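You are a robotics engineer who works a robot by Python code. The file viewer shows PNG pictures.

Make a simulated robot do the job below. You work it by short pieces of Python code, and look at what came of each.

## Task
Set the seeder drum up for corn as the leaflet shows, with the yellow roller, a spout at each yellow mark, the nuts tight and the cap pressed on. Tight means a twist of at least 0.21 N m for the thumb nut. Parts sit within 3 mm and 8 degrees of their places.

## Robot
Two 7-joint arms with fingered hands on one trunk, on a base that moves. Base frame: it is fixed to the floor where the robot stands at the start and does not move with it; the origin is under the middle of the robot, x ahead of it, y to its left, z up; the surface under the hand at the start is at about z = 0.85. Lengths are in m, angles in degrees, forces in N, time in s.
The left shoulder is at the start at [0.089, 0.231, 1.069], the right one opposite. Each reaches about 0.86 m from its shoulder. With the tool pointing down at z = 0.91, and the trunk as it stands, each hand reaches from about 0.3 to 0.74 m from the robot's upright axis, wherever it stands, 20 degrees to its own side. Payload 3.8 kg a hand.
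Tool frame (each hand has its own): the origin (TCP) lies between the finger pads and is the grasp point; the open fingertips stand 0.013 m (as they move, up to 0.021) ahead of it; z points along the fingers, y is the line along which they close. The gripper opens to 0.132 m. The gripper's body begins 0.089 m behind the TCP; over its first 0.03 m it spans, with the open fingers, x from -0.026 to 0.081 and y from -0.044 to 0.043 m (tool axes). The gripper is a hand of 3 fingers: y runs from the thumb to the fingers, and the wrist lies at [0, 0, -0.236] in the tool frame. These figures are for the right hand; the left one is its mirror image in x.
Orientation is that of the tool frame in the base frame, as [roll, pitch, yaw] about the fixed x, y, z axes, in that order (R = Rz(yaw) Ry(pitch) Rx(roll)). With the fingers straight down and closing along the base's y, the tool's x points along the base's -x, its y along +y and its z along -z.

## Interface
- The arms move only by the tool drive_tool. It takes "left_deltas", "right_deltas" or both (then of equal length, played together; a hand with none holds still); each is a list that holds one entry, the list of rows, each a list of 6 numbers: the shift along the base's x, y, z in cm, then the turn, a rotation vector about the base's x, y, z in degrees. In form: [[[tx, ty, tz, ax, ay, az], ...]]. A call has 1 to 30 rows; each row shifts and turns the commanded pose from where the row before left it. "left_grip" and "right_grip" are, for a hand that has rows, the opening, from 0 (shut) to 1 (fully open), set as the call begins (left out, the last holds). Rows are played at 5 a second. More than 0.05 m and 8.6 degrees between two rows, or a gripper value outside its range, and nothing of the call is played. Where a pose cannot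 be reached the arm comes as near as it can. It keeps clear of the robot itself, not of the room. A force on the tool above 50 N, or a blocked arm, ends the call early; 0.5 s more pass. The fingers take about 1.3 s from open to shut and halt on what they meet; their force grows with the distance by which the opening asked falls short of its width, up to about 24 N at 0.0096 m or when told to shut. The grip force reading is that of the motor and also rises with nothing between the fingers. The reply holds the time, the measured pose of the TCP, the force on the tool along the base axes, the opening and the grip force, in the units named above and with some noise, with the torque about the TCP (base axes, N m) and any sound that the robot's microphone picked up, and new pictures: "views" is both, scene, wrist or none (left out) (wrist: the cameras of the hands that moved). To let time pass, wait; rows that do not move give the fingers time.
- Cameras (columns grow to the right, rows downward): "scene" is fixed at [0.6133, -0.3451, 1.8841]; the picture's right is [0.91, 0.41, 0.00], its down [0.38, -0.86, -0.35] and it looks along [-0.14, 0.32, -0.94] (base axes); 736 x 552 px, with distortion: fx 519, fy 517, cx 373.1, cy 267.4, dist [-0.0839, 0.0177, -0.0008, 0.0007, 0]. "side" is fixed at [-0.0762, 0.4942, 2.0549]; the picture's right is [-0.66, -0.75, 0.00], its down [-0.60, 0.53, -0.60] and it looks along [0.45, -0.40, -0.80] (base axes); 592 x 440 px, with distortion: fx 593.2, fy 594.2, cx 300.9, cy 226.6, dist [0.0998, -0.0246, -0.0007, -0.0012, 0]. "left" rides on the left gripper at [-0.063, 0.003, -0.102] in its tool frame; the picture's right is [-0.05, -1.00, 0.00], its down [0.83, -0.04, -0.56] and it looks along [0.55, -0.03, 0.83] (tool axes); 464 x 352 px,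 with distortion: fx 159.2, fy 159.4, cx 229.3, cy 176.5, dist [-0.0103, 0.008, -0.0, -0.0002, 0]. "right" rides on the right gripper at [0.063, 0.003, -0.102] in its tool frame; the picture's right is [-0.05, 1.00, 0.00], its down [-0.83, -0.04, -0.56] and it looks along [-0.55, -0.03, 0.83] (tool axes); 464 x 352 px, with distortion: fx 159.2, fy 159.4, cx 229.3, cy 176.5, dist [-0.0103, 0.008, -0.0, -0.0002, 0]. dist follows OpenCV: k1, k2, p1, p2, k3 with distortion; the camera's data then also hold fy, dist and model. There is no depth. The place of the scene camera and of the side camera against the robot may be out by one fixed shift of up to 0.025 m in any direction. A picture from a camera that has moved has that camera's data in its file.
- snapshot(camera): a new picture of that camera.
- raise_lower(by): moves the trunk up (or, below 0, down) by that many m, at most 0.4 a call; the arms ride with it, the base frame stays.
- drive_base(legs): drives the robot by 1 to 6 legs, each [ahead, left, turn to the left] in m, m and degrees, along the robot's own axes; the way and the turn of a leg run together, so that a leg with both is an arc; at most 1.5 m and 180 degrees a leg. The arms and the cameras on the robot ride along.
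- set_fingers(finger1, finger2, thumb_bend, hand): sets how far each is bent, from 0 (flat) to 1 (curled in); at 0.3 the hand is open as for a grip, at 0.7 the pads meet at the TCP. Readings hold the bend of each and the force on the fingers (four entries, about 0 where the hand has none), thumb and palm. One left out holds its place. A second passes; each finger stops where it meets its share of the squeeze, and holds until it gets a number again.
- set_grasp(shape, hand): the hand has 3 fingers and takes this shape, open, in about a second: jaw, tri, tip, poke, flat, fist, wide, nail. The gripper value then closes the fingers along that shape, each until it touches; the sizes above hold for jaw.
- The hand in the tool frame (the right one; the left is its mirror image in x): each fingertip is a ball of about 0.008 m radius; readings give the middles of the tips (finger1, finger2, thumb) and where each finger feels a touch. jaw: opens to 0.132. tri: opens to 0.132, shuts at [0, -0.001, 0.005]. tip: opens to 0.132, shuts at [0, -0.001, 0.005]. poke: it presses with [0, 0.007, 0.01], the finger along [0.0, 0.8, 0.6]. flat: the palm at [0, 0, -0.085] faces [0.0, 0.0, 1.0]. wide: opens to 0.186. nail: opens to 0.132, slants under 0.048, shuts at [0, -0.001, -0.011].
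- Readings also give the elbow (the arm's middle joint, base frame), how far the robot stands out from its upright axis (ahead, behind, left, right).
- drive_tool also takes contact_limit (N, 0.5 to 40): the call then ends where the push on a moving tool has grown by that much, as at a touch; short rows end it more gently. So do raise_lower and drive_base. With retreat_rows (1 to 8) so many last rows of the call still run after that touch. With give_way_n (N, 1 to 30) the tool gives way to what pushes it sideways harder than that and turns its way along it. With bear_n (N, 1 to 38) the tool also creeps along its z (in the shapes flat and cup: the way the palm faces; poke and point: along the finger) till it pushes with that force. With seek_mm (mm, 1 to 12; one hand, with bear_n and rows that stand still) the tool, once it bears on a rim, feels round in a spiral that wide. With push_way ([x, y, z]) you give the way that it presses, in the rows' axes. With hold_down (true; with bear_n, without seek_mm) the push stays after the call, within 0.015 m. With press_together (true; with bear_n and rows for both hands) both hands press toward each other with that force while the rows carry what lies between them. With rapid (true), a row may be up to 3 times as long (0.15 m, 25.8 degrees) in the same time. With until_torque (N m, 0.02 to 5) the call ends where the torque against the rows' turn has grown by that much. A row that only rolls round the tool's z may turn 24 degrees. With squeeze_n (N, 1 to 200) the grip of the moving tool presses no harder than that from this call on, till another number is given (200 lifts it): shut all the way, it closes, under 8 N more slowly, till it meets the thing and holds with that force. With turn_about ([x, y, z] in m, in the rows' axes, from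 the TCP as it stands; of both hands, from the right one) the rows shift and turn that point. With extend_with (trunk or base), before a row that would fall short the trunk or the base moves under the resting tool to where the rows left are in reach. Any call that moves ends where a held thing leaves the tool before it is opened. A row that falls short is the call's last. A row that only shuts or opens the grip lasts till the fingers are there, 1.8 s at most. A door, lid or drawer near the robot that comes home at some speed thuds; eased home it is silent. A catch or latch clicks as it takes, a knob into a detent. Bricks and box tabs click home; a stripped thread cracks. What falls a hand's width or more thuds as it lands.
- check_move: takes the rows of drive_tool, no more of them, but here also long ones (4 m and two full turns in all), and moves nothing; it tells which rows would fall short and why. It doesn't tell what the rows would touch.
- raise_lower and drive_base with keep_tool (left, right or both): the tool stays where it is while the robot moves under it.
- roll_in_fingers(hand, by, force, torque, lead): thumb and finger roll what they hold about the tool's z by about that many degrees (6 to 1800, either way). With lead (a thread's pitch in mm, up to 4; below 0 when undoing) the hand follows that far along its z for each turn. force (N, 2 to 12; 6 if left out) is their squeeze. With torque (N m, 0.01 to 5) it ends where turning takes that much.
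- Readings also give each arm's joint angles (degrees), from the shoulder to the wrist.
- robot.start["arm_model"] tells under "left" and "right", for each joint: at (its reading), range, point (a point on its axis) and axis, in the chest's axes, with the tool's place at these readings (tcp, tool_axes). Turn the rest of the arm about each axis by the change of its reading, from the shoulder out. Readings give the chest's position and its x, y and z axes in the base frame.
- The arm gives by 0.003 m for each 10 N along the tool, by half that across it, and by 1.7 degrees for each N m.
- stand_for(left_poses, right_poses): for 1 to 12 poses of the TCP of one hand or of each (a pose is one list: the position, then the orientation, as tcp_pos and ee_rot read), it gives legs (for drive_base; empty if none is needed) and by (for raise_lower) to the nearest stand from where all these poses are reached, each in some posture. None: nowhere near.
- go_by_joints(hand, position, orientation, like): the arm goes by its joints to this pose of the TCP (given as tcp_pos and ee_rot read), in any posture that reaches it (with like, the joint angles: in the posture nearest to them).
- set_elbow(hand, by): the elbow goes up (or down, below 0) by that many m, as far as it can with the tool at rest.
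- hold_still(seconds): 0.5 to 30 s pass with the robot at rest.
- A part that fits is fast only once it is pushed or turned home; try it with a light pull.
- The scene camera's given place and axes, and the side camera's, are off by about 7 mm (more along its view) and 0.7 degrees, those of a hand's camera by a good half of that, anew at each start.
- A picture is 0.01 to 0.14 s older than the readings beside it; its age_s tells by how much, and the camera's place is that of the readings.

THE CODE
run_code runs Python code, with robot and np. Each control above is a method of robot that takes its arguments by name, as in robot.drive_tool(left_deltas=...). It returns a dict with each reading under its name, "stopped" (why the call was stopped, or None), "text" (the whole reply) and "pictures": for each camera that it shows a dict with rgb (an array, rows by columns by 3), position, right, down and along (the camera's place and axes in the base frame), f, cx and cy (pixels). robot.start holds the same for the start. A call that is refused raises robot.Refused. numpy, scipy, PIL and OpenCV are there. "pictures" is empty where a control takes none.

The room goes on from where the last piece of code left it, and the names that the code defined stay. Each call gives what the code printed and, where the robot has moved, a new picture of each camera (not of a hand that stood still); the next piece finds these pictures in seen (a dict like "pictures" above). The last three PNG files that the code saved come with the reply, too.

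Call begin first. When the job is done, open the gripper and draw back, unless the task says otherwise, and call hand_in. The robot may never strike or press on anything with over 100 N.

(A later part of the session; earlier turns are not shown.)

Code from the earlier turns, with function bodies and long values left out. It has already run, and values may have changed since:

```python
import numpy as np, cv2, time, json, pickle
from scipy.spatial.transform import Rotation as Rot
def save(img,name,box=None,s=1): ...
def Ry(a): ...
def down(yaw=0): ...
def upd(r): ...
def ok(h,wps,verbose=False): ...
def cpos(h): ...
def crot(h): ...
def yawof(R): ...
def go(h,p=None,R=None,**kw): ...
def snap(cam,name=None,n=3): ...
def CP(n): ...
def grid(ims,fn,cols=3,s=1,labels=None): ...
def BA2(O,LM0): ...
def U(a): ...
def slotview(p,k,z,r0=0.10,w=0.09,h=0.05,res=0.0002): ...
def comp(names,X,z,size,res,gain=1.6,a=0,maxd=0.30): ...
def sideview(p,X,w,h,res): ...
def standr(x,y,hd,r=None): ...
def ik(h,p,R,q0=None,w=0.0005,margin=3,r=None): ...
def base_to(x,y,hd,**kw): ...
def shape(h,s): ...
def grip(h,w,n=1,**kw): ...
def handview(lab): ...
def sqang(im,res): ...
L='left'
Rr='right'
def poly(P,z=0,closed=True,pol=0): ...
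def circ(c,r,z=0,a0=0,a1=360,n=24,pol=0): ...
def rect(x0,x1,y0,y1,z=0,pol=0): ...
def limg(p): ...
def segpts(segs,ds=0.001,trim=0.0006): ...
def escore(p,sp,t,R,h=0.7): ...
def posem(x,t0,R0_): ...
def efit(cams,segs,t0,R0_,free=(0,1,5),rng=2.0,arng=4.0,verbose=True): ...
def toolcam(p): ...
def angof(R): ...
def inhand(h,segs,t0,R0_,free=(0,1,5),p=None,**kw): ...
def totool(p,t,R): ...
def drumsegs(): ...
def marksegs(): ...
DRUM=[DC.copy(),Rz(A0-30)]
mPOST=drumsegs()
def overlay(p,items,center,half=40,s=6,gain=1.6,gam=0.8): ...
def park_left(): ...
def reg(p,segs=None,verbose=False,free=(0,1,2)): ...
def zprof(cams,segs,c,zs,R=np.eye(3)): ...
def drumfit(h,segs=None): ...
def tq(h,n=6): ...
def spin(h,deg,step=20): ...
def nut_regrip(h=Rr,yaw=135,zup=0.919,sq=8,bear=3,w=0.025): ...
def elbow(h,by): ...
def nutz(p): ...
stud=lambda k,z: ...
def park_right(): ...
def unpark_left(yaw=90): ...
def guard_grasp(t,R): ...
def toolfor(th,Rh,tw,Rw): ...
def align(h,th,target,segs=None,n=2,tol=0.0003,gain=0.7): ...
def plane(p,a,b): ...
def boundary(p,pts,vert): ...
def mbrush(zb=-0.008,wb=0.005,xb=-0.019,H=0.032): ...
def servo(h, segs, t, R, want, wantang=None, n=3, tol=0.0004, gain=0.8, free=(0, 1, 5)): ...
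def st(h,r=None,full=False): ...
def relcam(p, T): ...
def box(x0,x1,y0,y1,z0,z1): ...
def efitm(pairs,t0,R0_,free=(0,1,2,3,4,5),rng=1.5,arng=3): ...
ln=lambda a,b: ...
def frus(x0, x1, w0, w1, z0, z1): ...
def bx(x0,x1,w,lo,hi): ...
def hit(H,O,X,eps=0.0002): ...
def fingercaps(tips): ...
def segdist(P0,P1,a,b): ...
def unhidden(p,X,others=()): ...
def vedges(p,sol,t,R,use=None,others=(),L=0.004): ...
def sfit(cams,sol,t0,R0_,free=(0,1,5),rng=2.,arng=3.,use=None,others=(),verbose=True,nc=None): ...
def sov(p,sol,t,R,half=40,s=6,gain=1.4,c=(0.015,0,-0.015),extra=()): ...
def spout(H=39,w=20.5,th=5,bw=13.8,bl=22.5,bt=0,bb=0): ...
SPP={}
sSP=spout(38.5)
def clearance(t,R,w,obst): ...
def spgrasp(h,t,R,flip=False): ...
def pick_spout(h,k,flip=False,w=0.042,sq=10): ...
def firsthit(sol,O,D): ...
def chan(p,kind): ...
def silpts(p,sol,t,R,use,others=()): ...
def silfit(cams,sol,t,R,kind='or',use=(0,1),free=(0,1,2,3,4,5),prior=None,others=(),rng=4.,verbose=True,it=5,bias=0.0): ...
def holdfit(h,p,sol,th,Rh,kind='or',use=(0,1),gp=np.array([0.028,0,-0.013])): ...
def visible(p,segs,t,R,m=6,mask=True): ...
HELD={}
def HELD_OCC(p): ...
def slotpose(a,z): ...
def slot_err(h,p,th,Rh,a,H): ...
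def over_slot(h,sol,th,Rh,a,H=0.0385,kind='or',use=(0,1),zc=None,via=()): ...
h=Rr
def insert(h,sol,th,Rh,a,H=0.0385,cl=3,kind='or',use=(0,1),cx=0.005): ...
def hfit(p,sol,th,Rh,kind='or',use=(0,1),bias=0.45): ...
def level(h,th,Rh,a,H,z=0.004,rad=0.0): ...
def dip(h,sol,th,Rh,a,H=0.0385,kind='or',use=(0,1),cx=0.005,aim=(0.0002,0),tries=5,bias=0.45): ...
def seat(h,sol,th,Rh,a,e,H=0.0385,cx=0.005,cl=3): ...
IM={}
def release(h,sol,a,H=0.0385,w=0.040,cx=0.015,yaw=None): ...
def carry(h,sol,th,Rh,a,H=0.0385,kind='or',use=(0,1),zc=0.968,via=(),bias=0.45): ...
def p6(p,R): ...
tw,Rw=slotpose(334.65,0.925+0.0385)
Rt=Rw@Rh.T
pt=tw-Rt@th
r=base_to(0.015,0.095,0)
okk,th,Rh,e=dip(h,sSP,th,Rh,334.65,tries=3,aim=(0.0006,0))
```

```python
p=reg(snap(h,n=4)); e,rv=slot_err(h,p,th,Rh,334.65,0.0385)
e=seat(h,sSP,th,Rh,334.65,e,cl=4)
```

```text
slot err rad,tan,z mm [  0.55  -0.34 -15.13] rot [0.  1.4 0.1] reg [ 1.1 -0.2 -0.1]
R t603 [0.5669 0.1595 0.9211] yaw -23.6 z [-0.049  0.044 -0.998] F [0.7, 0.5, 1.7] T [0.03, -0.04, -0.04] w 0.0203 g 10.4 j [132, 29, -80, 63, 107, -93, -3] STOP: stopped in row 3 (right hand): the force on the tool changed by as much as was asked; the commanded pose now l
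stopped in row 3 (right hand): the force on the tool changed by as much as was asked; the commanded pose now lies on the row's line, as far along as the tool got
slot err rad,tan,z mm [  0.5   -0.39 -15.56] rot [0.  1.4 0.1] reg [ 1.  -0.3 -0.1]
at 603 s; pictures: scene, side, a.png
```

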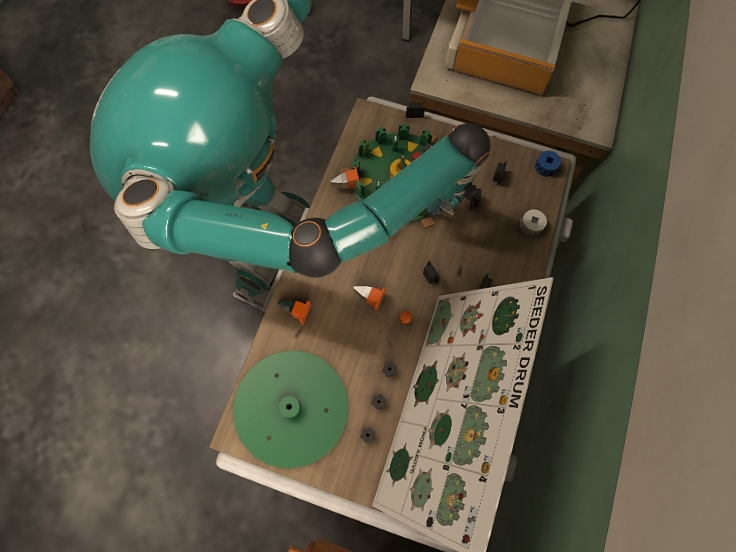

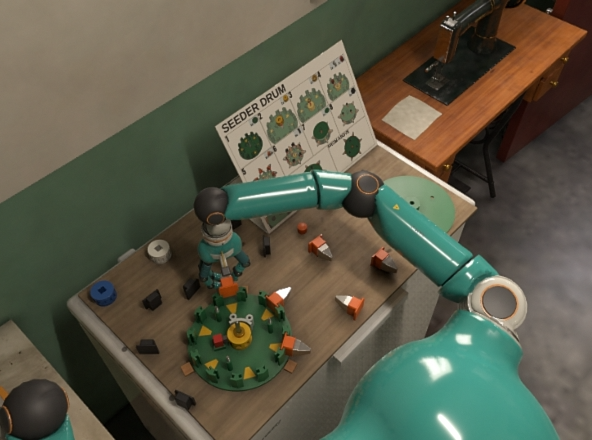

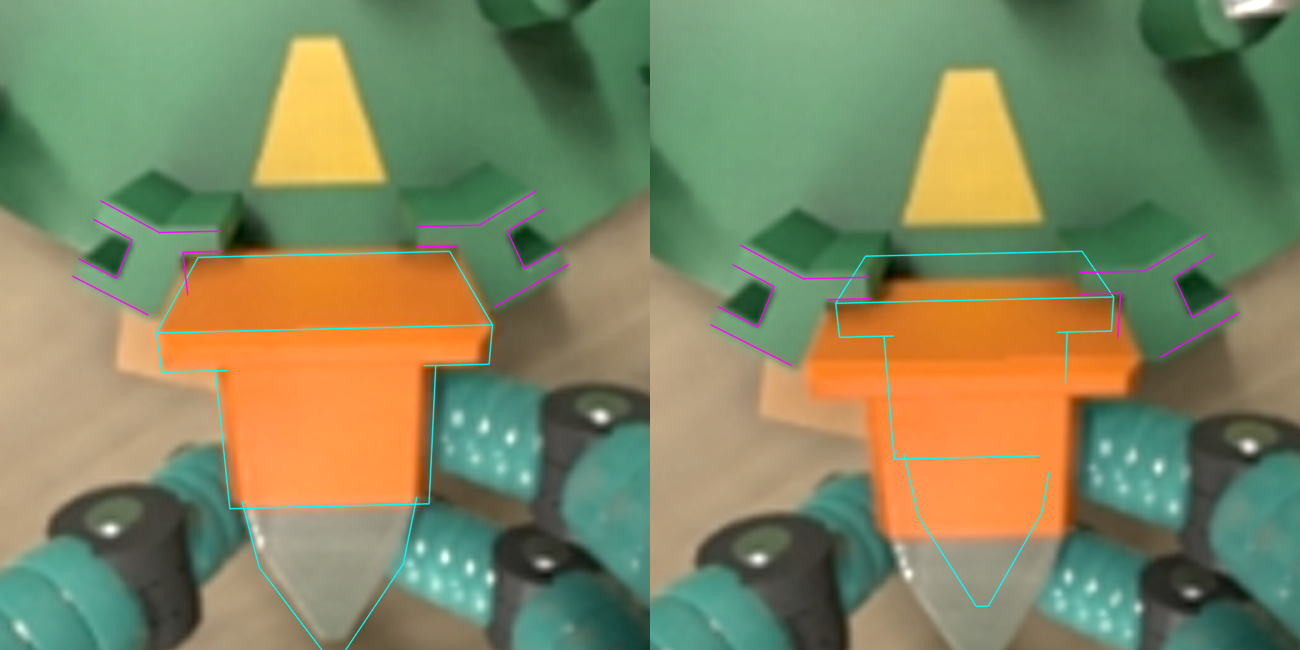

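```python
r=upd(robot.hold_still(seconds=1.0)); st(h,full=True); print(r['right_mean force'],tq(h))
p=reg(snap(h,n=5)); T=p['T']
im1=sov(p,sSP,T[0]+T[1]@th,T[1]@Rh,75,6,1.5,c=(0.015,0,-0.02),extra=[(visible(p,mPOST,*DRUM),*DRUM)])
s=snap('side',n=4); s2=snap('scene',n=4)
from PIL import Image
im2=np.array(Image.fromarray(np.uint8(np.clip(s['rgb'][215:325,170:280],0,255))).resize((900,900),Image.BICUBIC))
grid([im1,im2],'a.png',2)
```

```text
R t604 [0.5669 0.1595 0.9211] yaw -23.6 z [-0.049  0.044 -0.998] F [0.38, -0.18, 1.41] T [0.0, 0.03, -0.02] w 0.0203 g 10.3 j [132, 29, -80, 63, 107, -93, -3] 
   el [0.4196, -0.1024, 1.1285] tips [[0.0123, 0.0192, 0.0055], [-0.012, 0.0144, 0.0043], [0.0001, -0.0204, 0.0044]] ff [5.3, 3.9, 0.0, 0.0, 8.8, 0.0] bend [0.64, 0.67, 0.63]
   >> right_touch: [[0.0119, 0.0134, 0.0049], [-0.0098, 0.0082, 0.0051], [0.0015, -0.0124, 0.0043]]
[0.38, -0.18, 1.41] (array([-0.007, -0.008, -0.025]), array([0.4, 0.1, 1.5]))
at 607 s; pictures: scene, side, a.png
```

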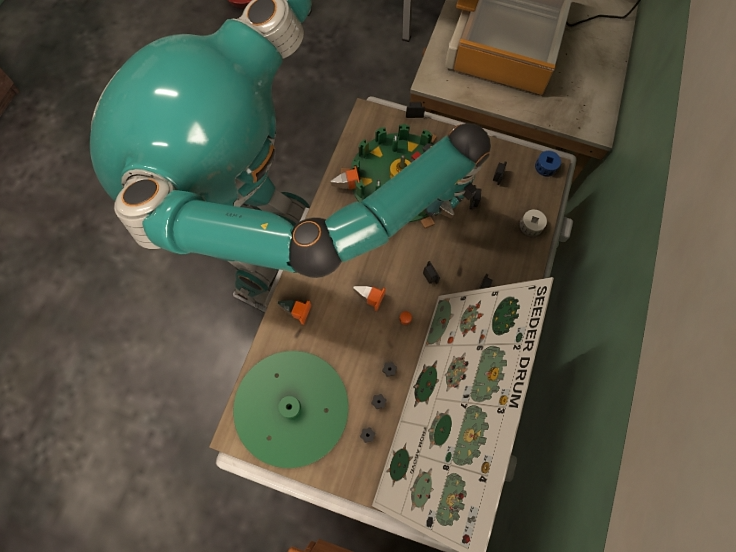

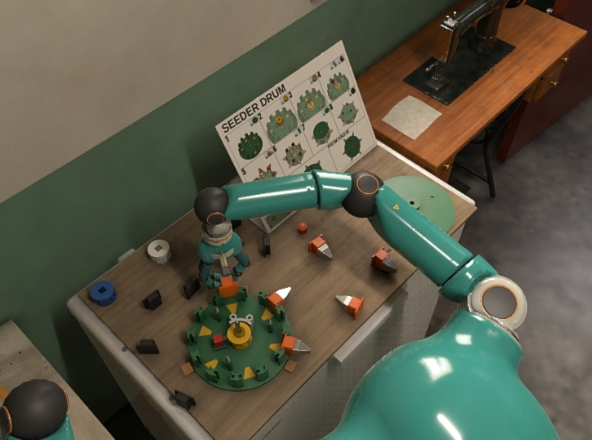

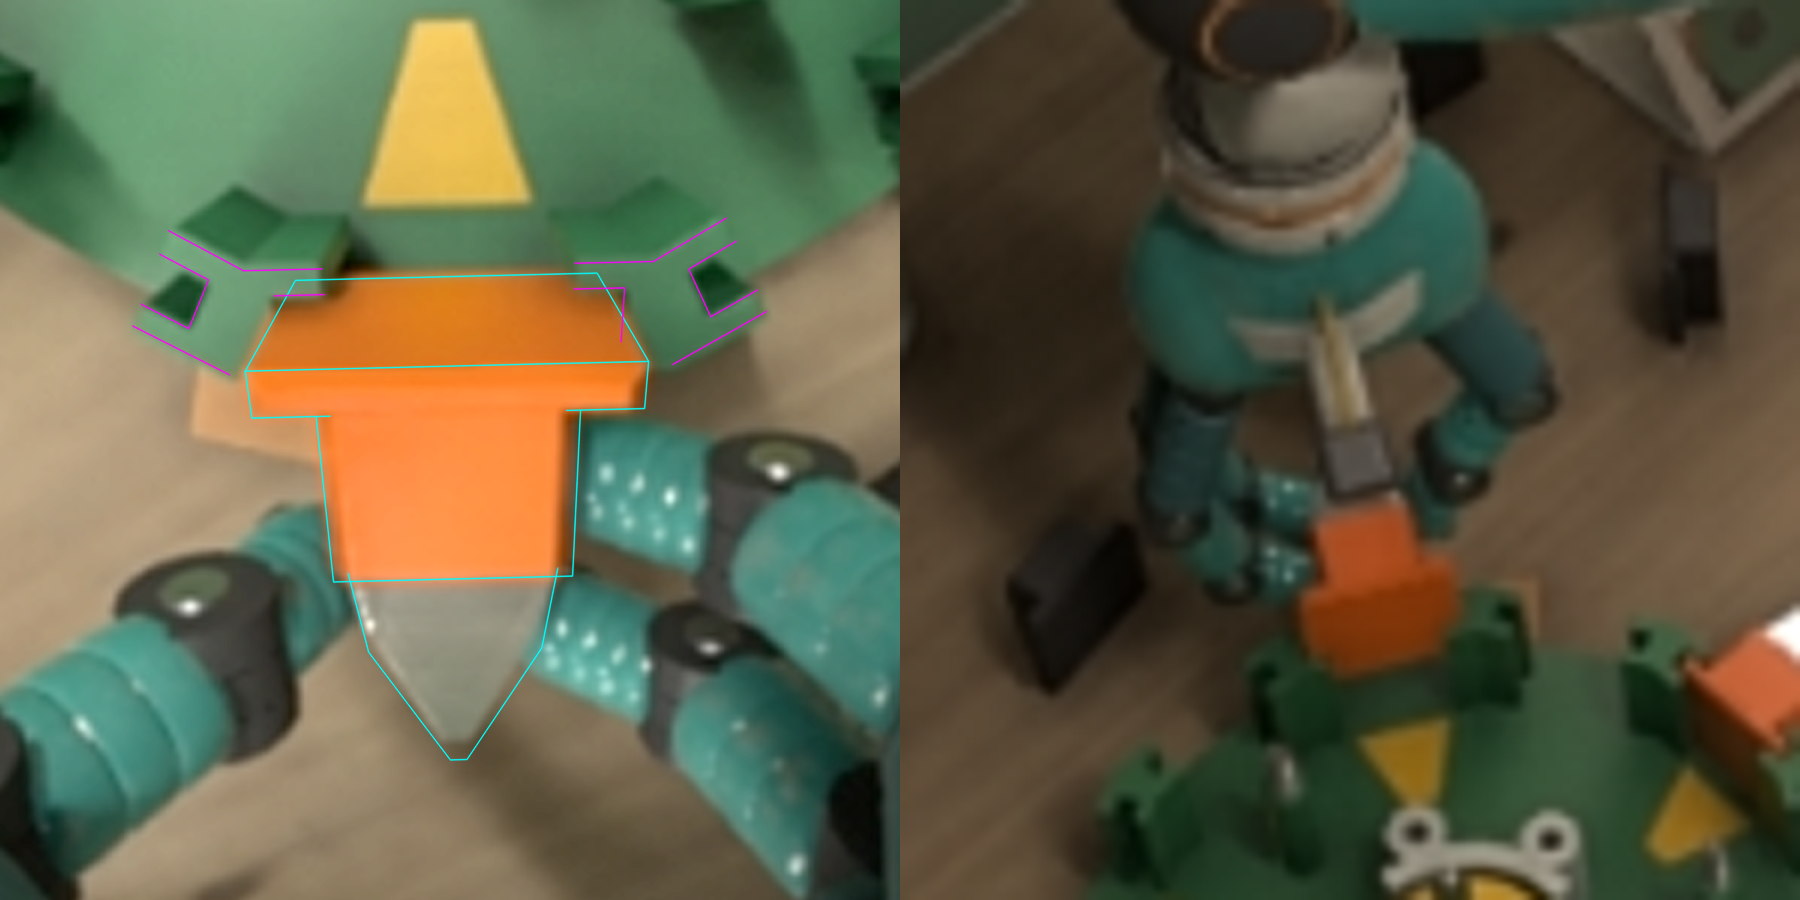

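```python
def pivot(h,c,axis,deg,dz=0.0,**kw):
    dR=Rot.from_rotvec(np.array(axis)*np.radians(deg)).as_matrix()
    return go(h,c+dR@(cpos(h)-c)+[0,0,dz],dR@crot(h),step=0.002,astep=1,tail=2,**kw)
tw,Rw=slotpose(334.65,0.904)
pivot(h,tw,Rw[:,1],-3,dz=0.0015,contact_limit=5)
p=reg(snap(h,n=4)); e,rv=slot_err(h,p,th,Rh,334.65,0.0385)
e=seat(h,sSP,th,Rh,334.65,e,cl=4)
```

```text
R t608 [0.5664 0.161  0.924 ] yaw -23.4 z [ 0.001  0.024 -1.   ] F [-0.13, -0.01, -0.58] T [0.02, 0.0, 0.01] w 0.0202 g 10.7 j [132, 30, -80, 66, 105, -92, 0] 
slot err rad,tan,z mm [  1.31   0.11 -14.59] rot [ 0.2 -1.6  0.1] reg [ 1.3 -0.8 -0.2]
R t611 [0.5682 0.1585 0.8984] yaw -23.4 z [ 0.001  0.024 -1.   ] F [-0.7, 1.1, 1.2] T [-0.05, 0.02, -0.04] w 0.0202 g 10.0 j [130, 30, -81, 68, 103, -90, 1] STOP: stopped in row 12 (right hand): the force on the tool changed by as much as was asked; the commanded pose now 
stopped in row 12 (right hand): the force on the tool changed by as much as was asked; the commanded pose now lies on the row's line, as far along as the tool got
slot err rad,tan,z mm [  0.84  -0.26 -39.16] rot [ 0.1 -1.6  0.1] reg [-0.3  0.1  0.2]
at 611 s; pictures: scene, right, side, a.png
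```

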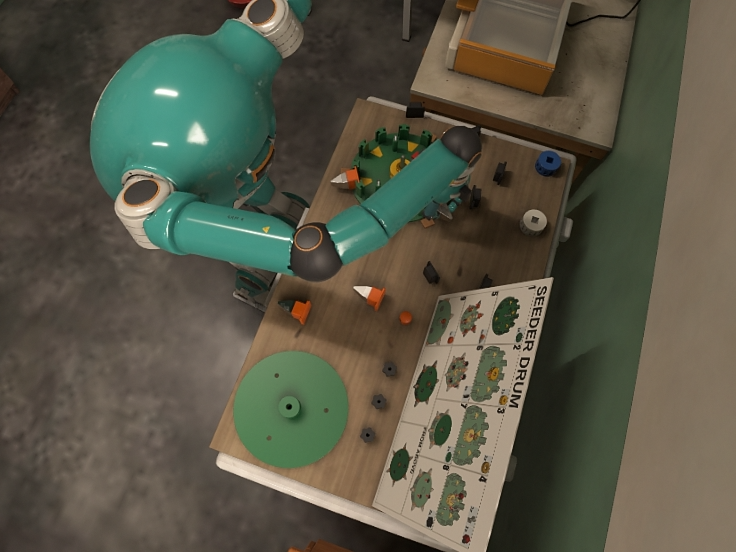

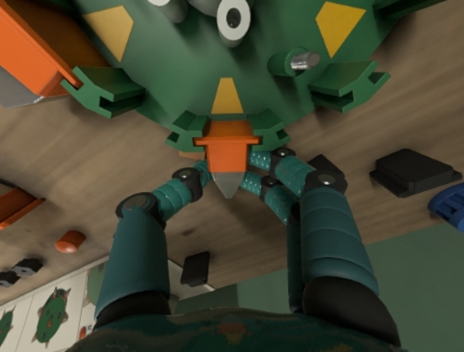

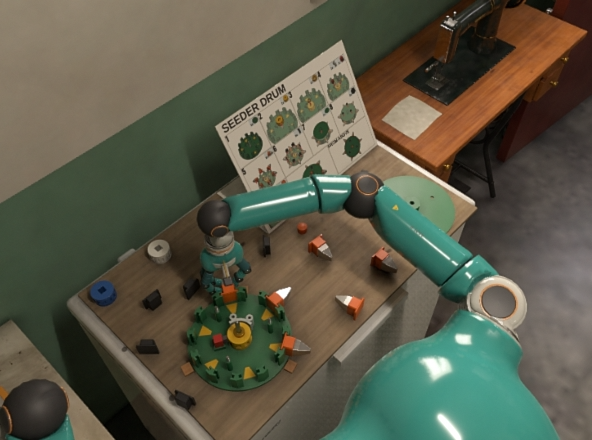

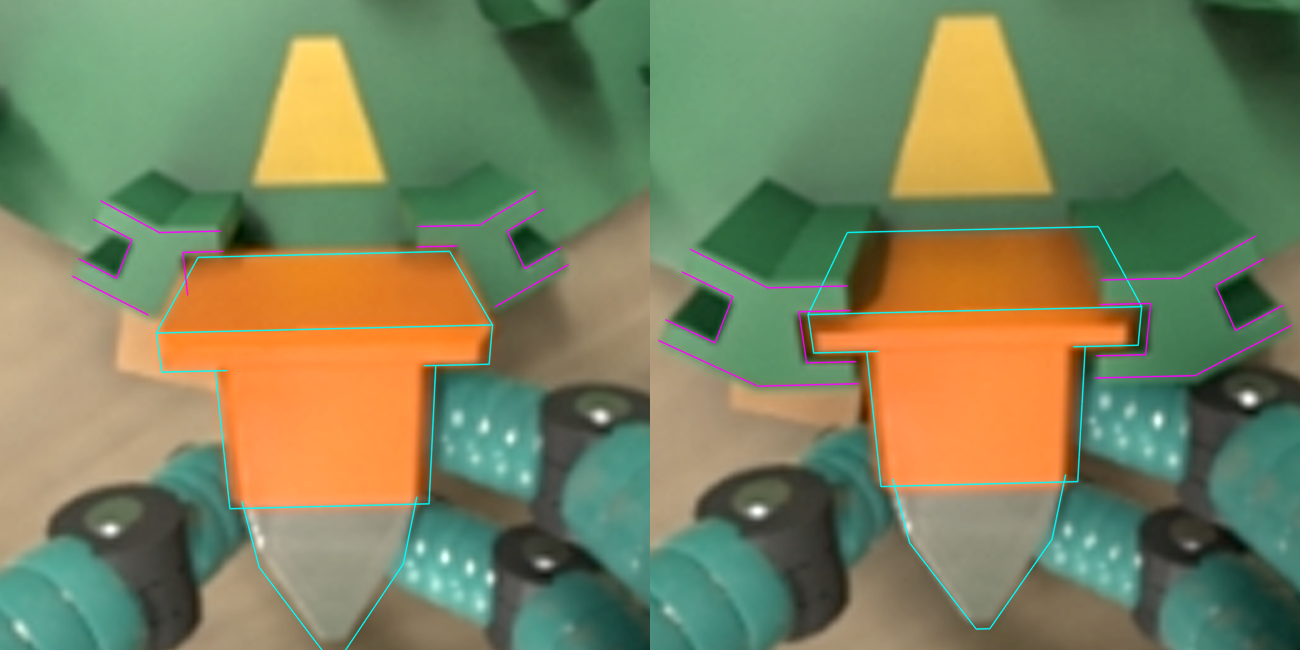

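```python
release(h,sSP,334.65,w=0.034)
go(h,cpos(h)+[0,0,0.03],step=0.01,tail=2)
snap(h,'P3',n=4);
```

```text
sfit [ 0.7  -1.   -1.5   0.    0.    0.83] score 0.90 [0.542  0.1705 0.907 ] up [0. 0. 1.] ang -24.5
seated err [ 0.7 -1.  -1.5]
R t616 [0.5663 0.1596 0.965 ] yaw -23.4 z [ 0.001  0.024 -1.   ] F [0.11, 0.09, 0.07] T [0.0, -0.03, -0.01] w 0.0336 g 0.1 j [135, 29, -77, 63, 105, -97, -2]
at 616 s; pictures: scene, right, side, r.png
```

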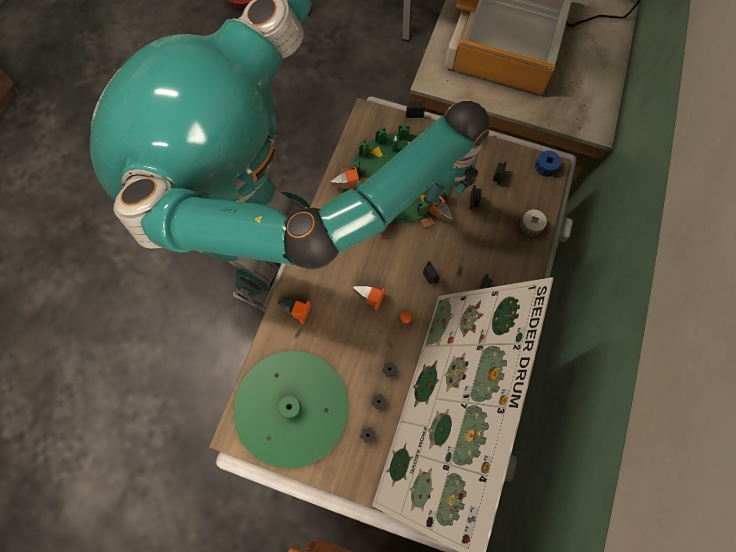

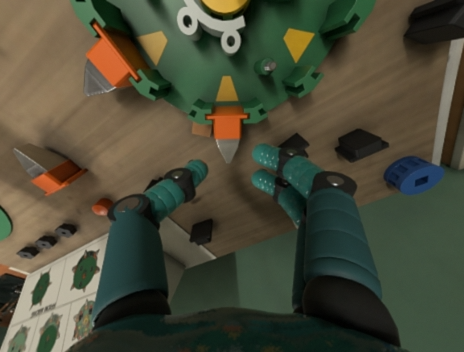

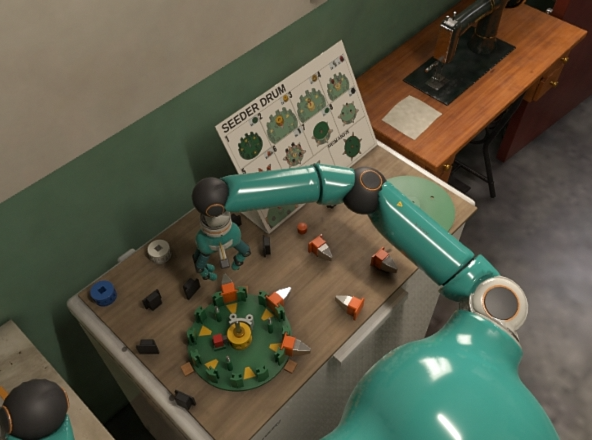

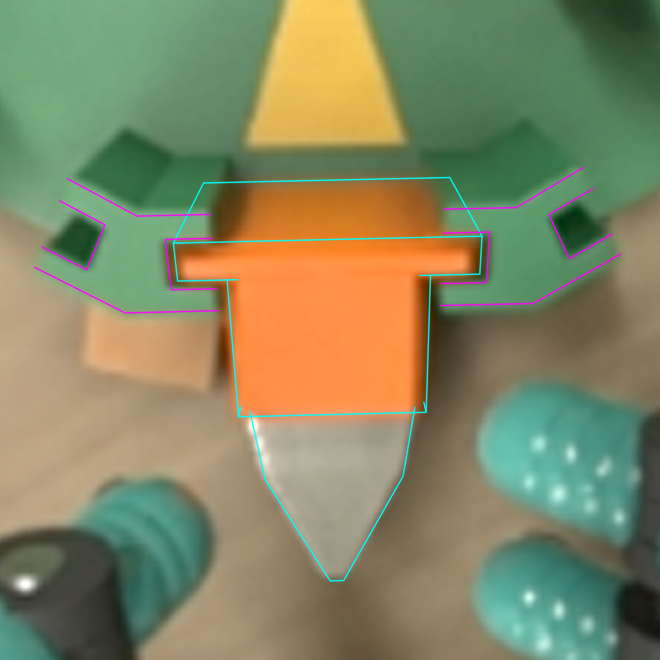

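```python
g,Rt=spgrasp(Rr,*SPP['s2']); print(g,yawof(Rt))
print(ok(Rr,[(np.r_[cpos(h)[:2],0.985],down(-23)),((0.50,0.03,0.985),down(0)),(np.r_[g[:2],0.965],Rt),(g,Rt)],verbose=True))
go(h,np.r_[cpos(h)[:2],0.985],down(-23),step=0.015,quiet=True)
go(h,(0.50,0.03,0.985),down(0),step=0.025,quiet=True)
go(h,np.r_[g[:2],0.96],Rt,step=0.025,astep=8)
th,Rh=pick_spout(h,'s2',w=0.042)
th,Rh=hfit(snap(h,n=5),sSP,th,Rh); print(th*1e3,Rot.from_matrix(Rh).as_euler('xyz',degrees=True))
```

```text
[ 0.3564 -0.0137  0.892 ] 18.92814143791579
every row is in reach
True
R t620 [ 0.3559 -0.0124  0.96  ] yaw 18.6 z [ 0.002 -0.001 -1.   ] F [-0.1, 0.3, 0.1] T [0.0, 0.01, 0.01] w 0.0336 g 0.0 j [130, 68, -65, 131, 118, -94, -13] 
sfit [ 1.04  0.31  0.    0.    0.   -0.22] score 0.77 [ 0.3312 -0.0236  0.9005] up [0. 0. 1.] ang 18.7
R t624 [ 0.3556 -0.0134  0.8931] yaw 18.6 z [ 0.004 -0.001 -1.   ] F [-0.64, 0.39, 0.38] T [-0.01, 0.01, 0.01] w 0.0414 g 0.0 j [121, 66, -70, 137, 106, -89, -10] 
sfit [-1.25  0.03  0.    0.    0.    0.27] score 0.71 [ 0.33   -0.024   0.9005] up [0. 0. 1.] ang 19.0
before [28.5451 -1.76   -7.956 ]
R t627 [ 0.3556 -0.0135  0.8933] yaw 18.6 z [ 0.004 -0.001 -1.   ] F [0.47, 0.19, 0.34] T [-0.03, 0.02, 0.0] w 0.0186 g 9.8 j [121, 66, -70, 137, 106, -89, -10] 
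   el [0.3705, -0.3097, 1.1298] tips [[0.0121, 0.0183, 0.0053], [-0.0118, 0.0145, 0.0049], [-0.0001, -0.0189, 0.0036]] ff [5.5, 3.6, 0.1, 0.1, 9.2, 0.0] bend [0.63, 0.66, 0.64]
   >> right_touch: [[0.0106, 0.0123, 0.0043], [-0.0103, 0.0089, 0.005], [0.001, -0.0112, 0.0042]]
sfit [0.26 0.74 0.   0.   0.   1.6 ] score 0.75 [ 0.0283 -0.001  -0.008 ] up [-0.002 -0.003 -1.   ] ang 178.1
sfit [ 0.25  0.2   0.   -1.15  0.9  -0.11] score 0.77 [ 0.028  -0.0008 -0.008 ] up [-0.017  0.017 -1.   ] ang 178.2
R t629 [ 0.357  -0.0136  0.9125] yaw 18.6 z [ 0.004 -0.001 -1.   ] F [-0.05, -0.26, -0.5] T [0.03, 0.0, -0.02] w 0.0186 g 10.2 j [123, 67, -68, 135, 109, -90, -11] 
sfit [-0.47  0.08  0.    0.06 -1.07 -0.02] score 0.78 [ 0.0285 -0.0007 -0.008 ] up [ 0.001  0.016 -1.   ] ang 178.2
[30.3325 -0.8819 -8.0106] [179.9502   3.3672 178.0695]
at 629 s; pictures: scene, right, side, a.png
```

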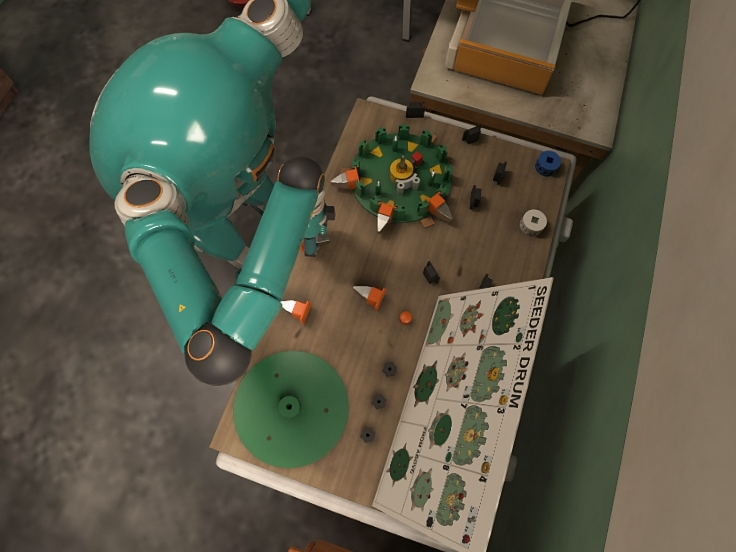

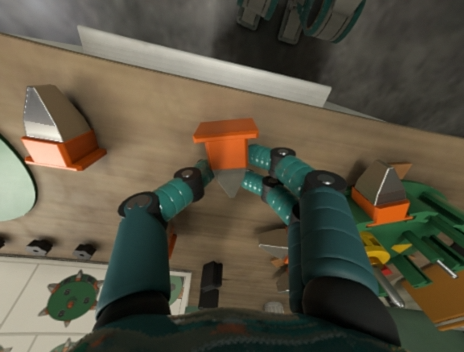

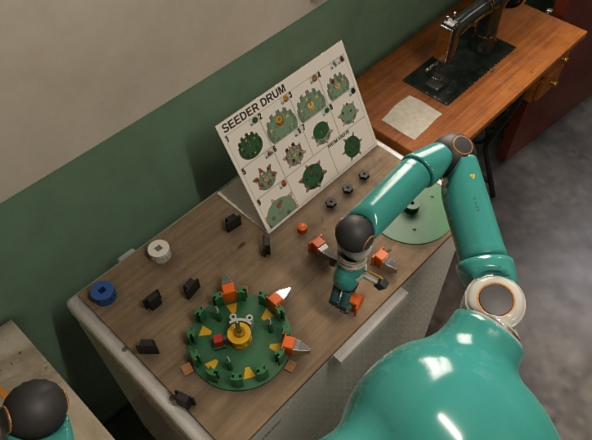

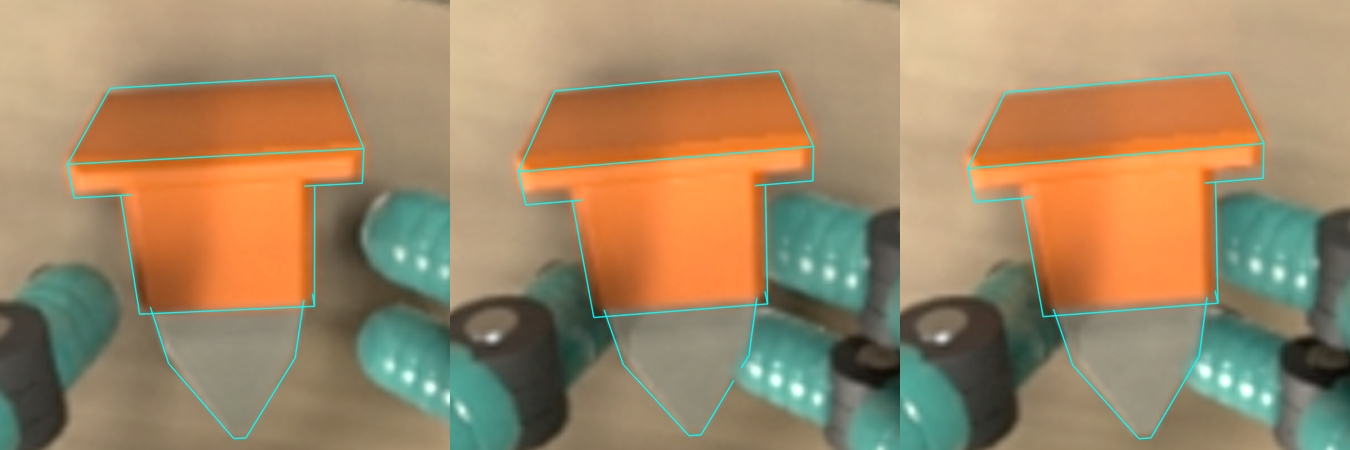

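```python
PB={Rr:-2.0,L:-2.0}
def level(h,th,Rh,a,H,z=0.004,rad=0.0,pb=None):
    pb=PB[h] if pb is None else pb
    p=reg(snap(h,n=4)); off=cpos(h)-p['T'][0]
    tw,Rw=slotpose(a,0.91+z); Rt=Rw@Ry(pb)@Rh.T; pt=tw+Rw[:,0]*rad-Rt@(th+Rh@[0,0,-H])
    go(h,pt+off,Rt,step=0.003,astep=2,tail=2,contact_limit=3,quiet=True)
HELD[h]=(sSP,th,Rh)
go(h,np.r_[cpos(h)[:2],1.0],step=0.015,quiet=True)
go(h,(0.53,0.06,1.0),down(30),step=0.02)
r=base_to(0.018,0.225,0)
tw,Rw=slotpose(34.65,0.925+0.0385); Rt=Rw@Rh.T; pt=tw-Rt@th
print(ok(Rr,[(np.r_[pt[:2],1.0],Rt),(pt,Rt),(pt-[0,0,0.057],Rt)],verbose=True))
```

```text
R t633 [0.5297 0.0594 0.9991] yaw 29.8 z [-0.008 -0.004 -1.   ] F [-0.6, -0.2, -0.6] T [0.01, 0.01, 0.01] w 0.0183 g 10.1 j [131, 47, -69, 85, 106, -104, -49] 
[0.0189, 0.2178, -0.2] [0.0669, 0.2209, 1.0491] None
L t636 [0.4366 0.7821 1.1213] yaw 64.0 z [ 0.331  0.431 -0.839] F [0.17, 0.06, 0.03] T [-0.03, 0.01, 0.02] w 0.1194 g 0.0 j [130, 118, -64, 105, -98, 111, -14] 
R t636 [0.535  0.1767 0.9999] yaw 29.2 z [-0.005 -0.003 -1.   ] F [0.39, 0.2, -0.76] T [0.0, -0.04, 0.02] w 0.0183 g 10.3 j [131, 47, -69, 85, 106, -104, -49] 
every row is in reach
True
at 636 s; pictures: scene, right, left, side
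```

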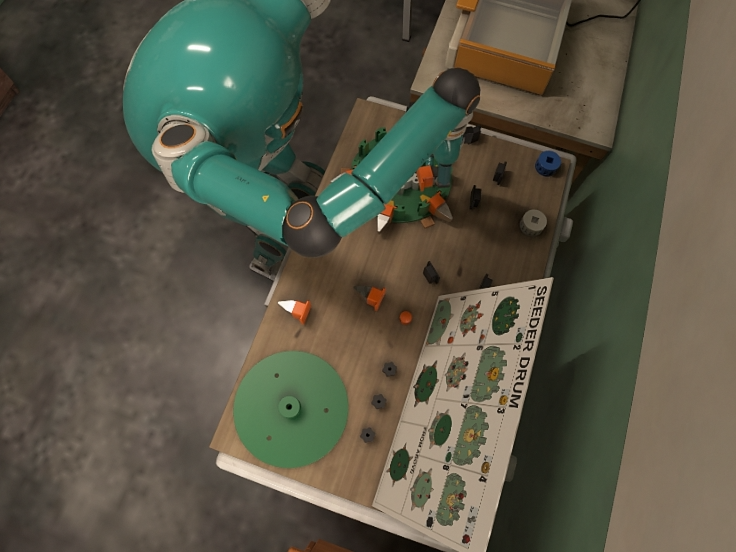

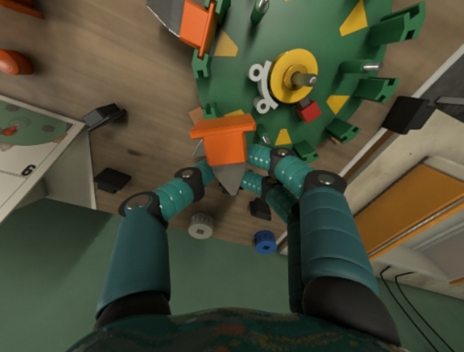

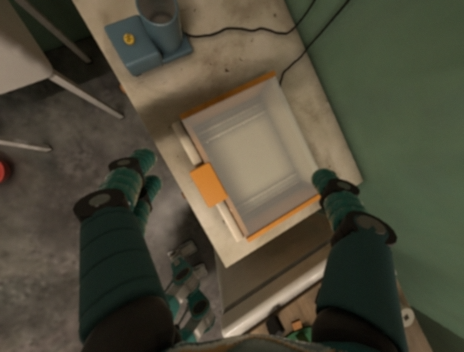

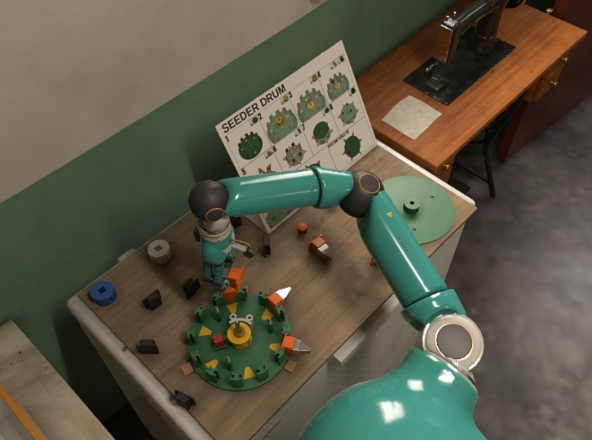

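```python
th,Rh=carry(h,sSP,th,Rh,34.65,zc=1.0)
okk,th,Rh,e=dip(h,sSP,th,Rh,34.65,tries=3,aim=(0.0007,0)); print(okk)
if okk: e=seat(h,sSP,th,Rh,34.65,e,cl=3.5)
else: save(IM['dip'],'a.png')
```

```text
R t640 [0.5588 0.2876 0.9547] yaw 32.8 z [-0.048 -0.031 -0.998] F [-0.2, -0.06, -0.64] T [0.0, 0.0, 0.01] w 0.0185 g 9.7 j [133, 25, -74, 60, 103, -102, -57] 
inhand [33.3 -3.3 -7.6] [-179.8    4.1  174.8]
slot err rad,tan,z mm [-1.51 -2.3  15.18] rot [ 0.5 -0.8  3.3] reg [ 0.9 -0.9 -0.3]
slot err rad,tan,z mm [-0.37  0.46  3.84] rot [-0.5 -1.8  0.4] reg [ 0.1 -0.7  0.1]
slot err rad,tan,z mm [0.14 0.2  2.32] rot [-0.4 -1.7  0.4] reg [-0.1 -0.3 -0.3]
slot err rad,tan,z mm [ 1.1  -0.13  2.29] rot [-0.4 -1.8  0.4] reg [ 0.4 -0.6  0.1]
 dip: slot err rad,tan,z mm [ 1.07  0.06 -2.46] rot [-0.4 -1.6  0.3] reg [ 0.8 -0.5 -0.5]
   moved in hand [0.04 0.03 0.04] None
 dip2: slot err rad,tan,z mm [ 1.11 -0.14 -6.24] rot [-0.5 -1.4  0.4] reg [ 0.7 -0.4 -0.1]
   moved in hand [ 0.06 -0.06 -0.01] None
True
R t649 [0.5617 0.2883 0.8994] yaw 29.3 z [-0.028 -0.026 -0.999] F [0.34, -0.58, 3.2] T [-0.01, 0.01, 0.0] w 0.0189 g 9.6 j [128, 25, -76, 65, 99, -96, -51] STOP: stopped in row 16 (right hand): the force on the tool changed by as much as was asked; the commanded pose now 
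stopped in row 16 (right hand): the force on the tool changed by as much as was asked; the commanded pose now lies on the row's line, as far along as the tool got
slot err rad,tan,z mm [  1.04  -0.2  -39.77] rot [-0.5 -1.4  0.3] reg [-0.2 -1.3 -0.8]
at 649 s; pictures: scene, right, side, a.png
```

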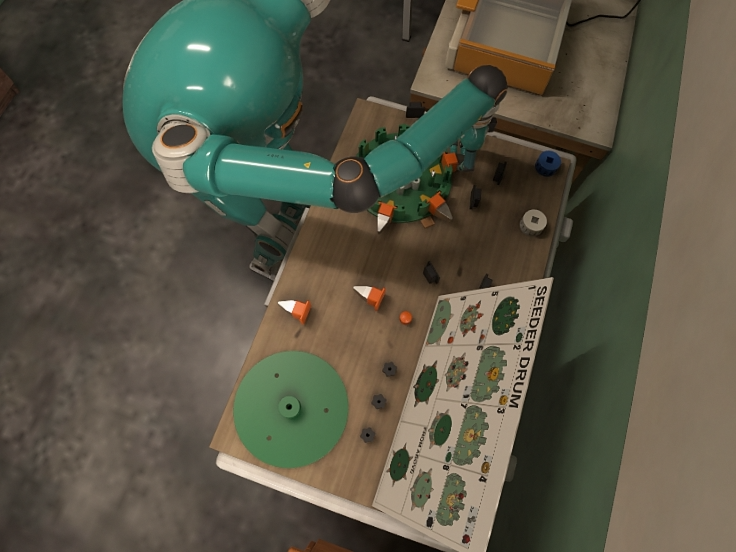

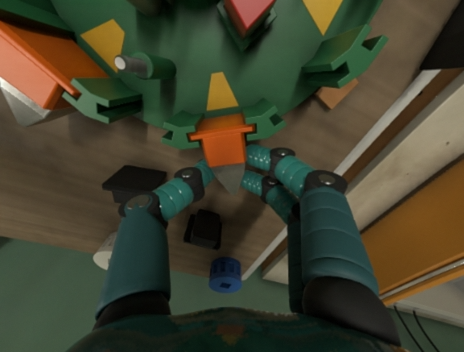

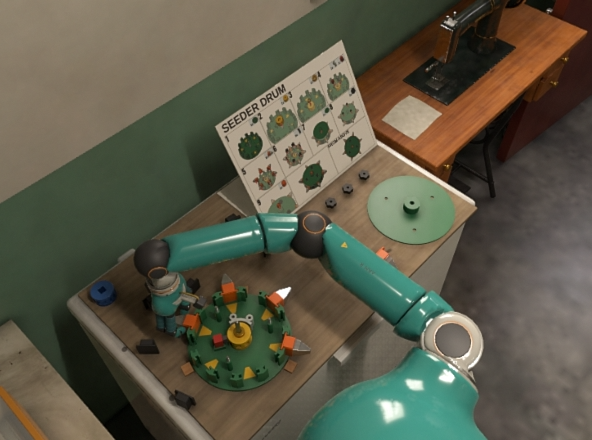

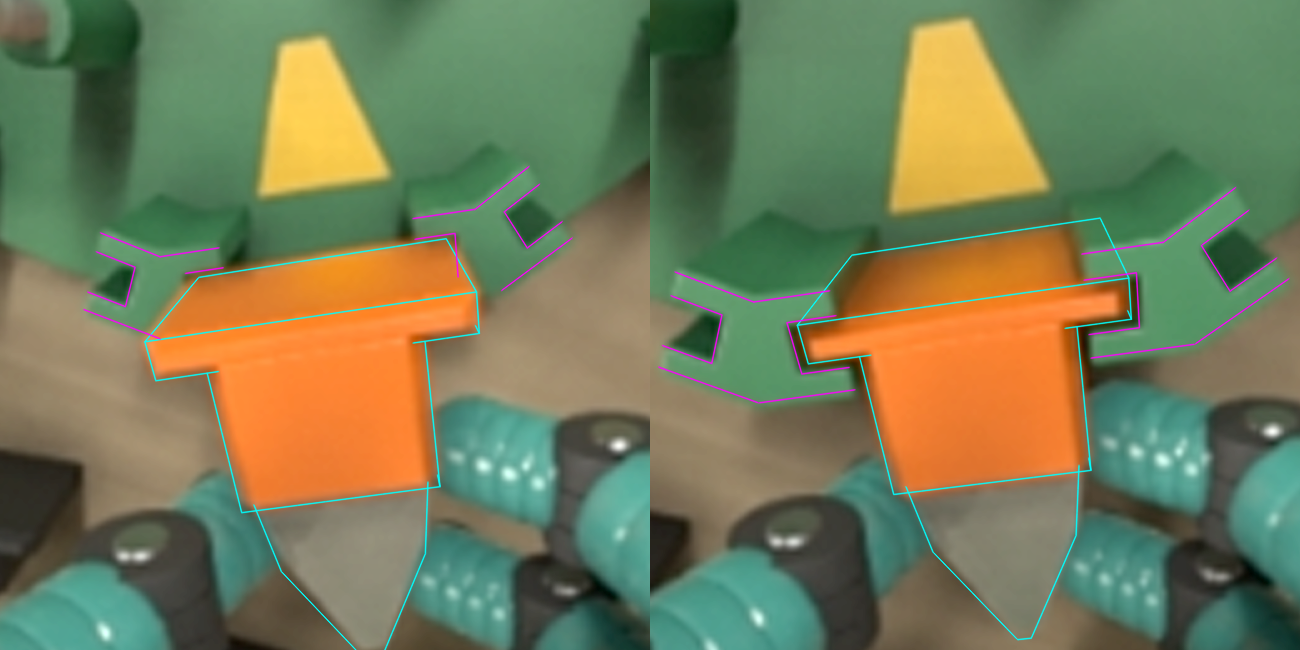

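```python
release(h,sSP,34.65,w=0.034)
go(h,np.r_[cpos(h)[:2],0.96],down(30),step=0.012,tail=2); grip(h,0.10)
snap(h,'Q1',n=5)
go(h,(0.60,0.24,0.955),down(10),step=0.02,tail=2); snap(h,'Q2',n=5)
go(h,(0.61,0.225,0.955),down(-60),step=0.02,astep=8,tail=2); snap(h,'Q3',n=5)
go(h,(0.60,0.22,0.955),down(-120),step=0.02,astep=8,tail=2); snap(h,'Q4',n=5)
grid([np.uint8(np.clip(255*(CP(n)['rgb']/255.)**0.6,0,255)) for n in ['Q1','Q2','Q3','Q4']],'a.png',2,s=2)
```

```text
sfit [ 0.13  0.4  -0.88  0.    0.   -0.42] score 0.82 [0.5337 0.2698 0.9076] up [0. 0. 1.] ang 34.2
seated err [ 0.13  0.4  -0.88]
R t654 [0.5607 0.289  0.9611] yaw 30.1 z [ 0.005 -0.001 -1.   ] F [-0.36, 0.35, -0.12] T [0.0, 0.0, 0.0] w 0.0323 g 0.1 j [132, 26, -72, 64, 100, -100, -52] 
R t656 [0.5992 0.2381 0.9547] yaw 10.1 z [ 0.    -0.002 -1.   ] F [0.12, -0.05, -0.24] T [0.02, 0.03, 0.02] w 0.0964 g 0.1 j [130, 31, -74, 61, 100, -99, -41] 
R t658 [0.6095 0.2255 0.9563] yaw -60.3 z [ 0.005 -0.001 -1.   ] F [-0.1, 0.41, 0.02] T [0.05, 0.02, 0.03] w 0.0964 g 0.2 j [132, 33, -78, 60, 103, -98, 27] 
R t661 [0.6009 0.221  0.9555] yaw -120.2 z [ 0.002  0.003 -1.   ] F [0.36, 0.06, -0.07] T [-0.03, -0.02, 0.03] w 0.0964 g 0.1 j [133, 35, -81, 64, 106, -96, 89]
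at 661 s; pictures: scene, right, side, r.png, a.png
```

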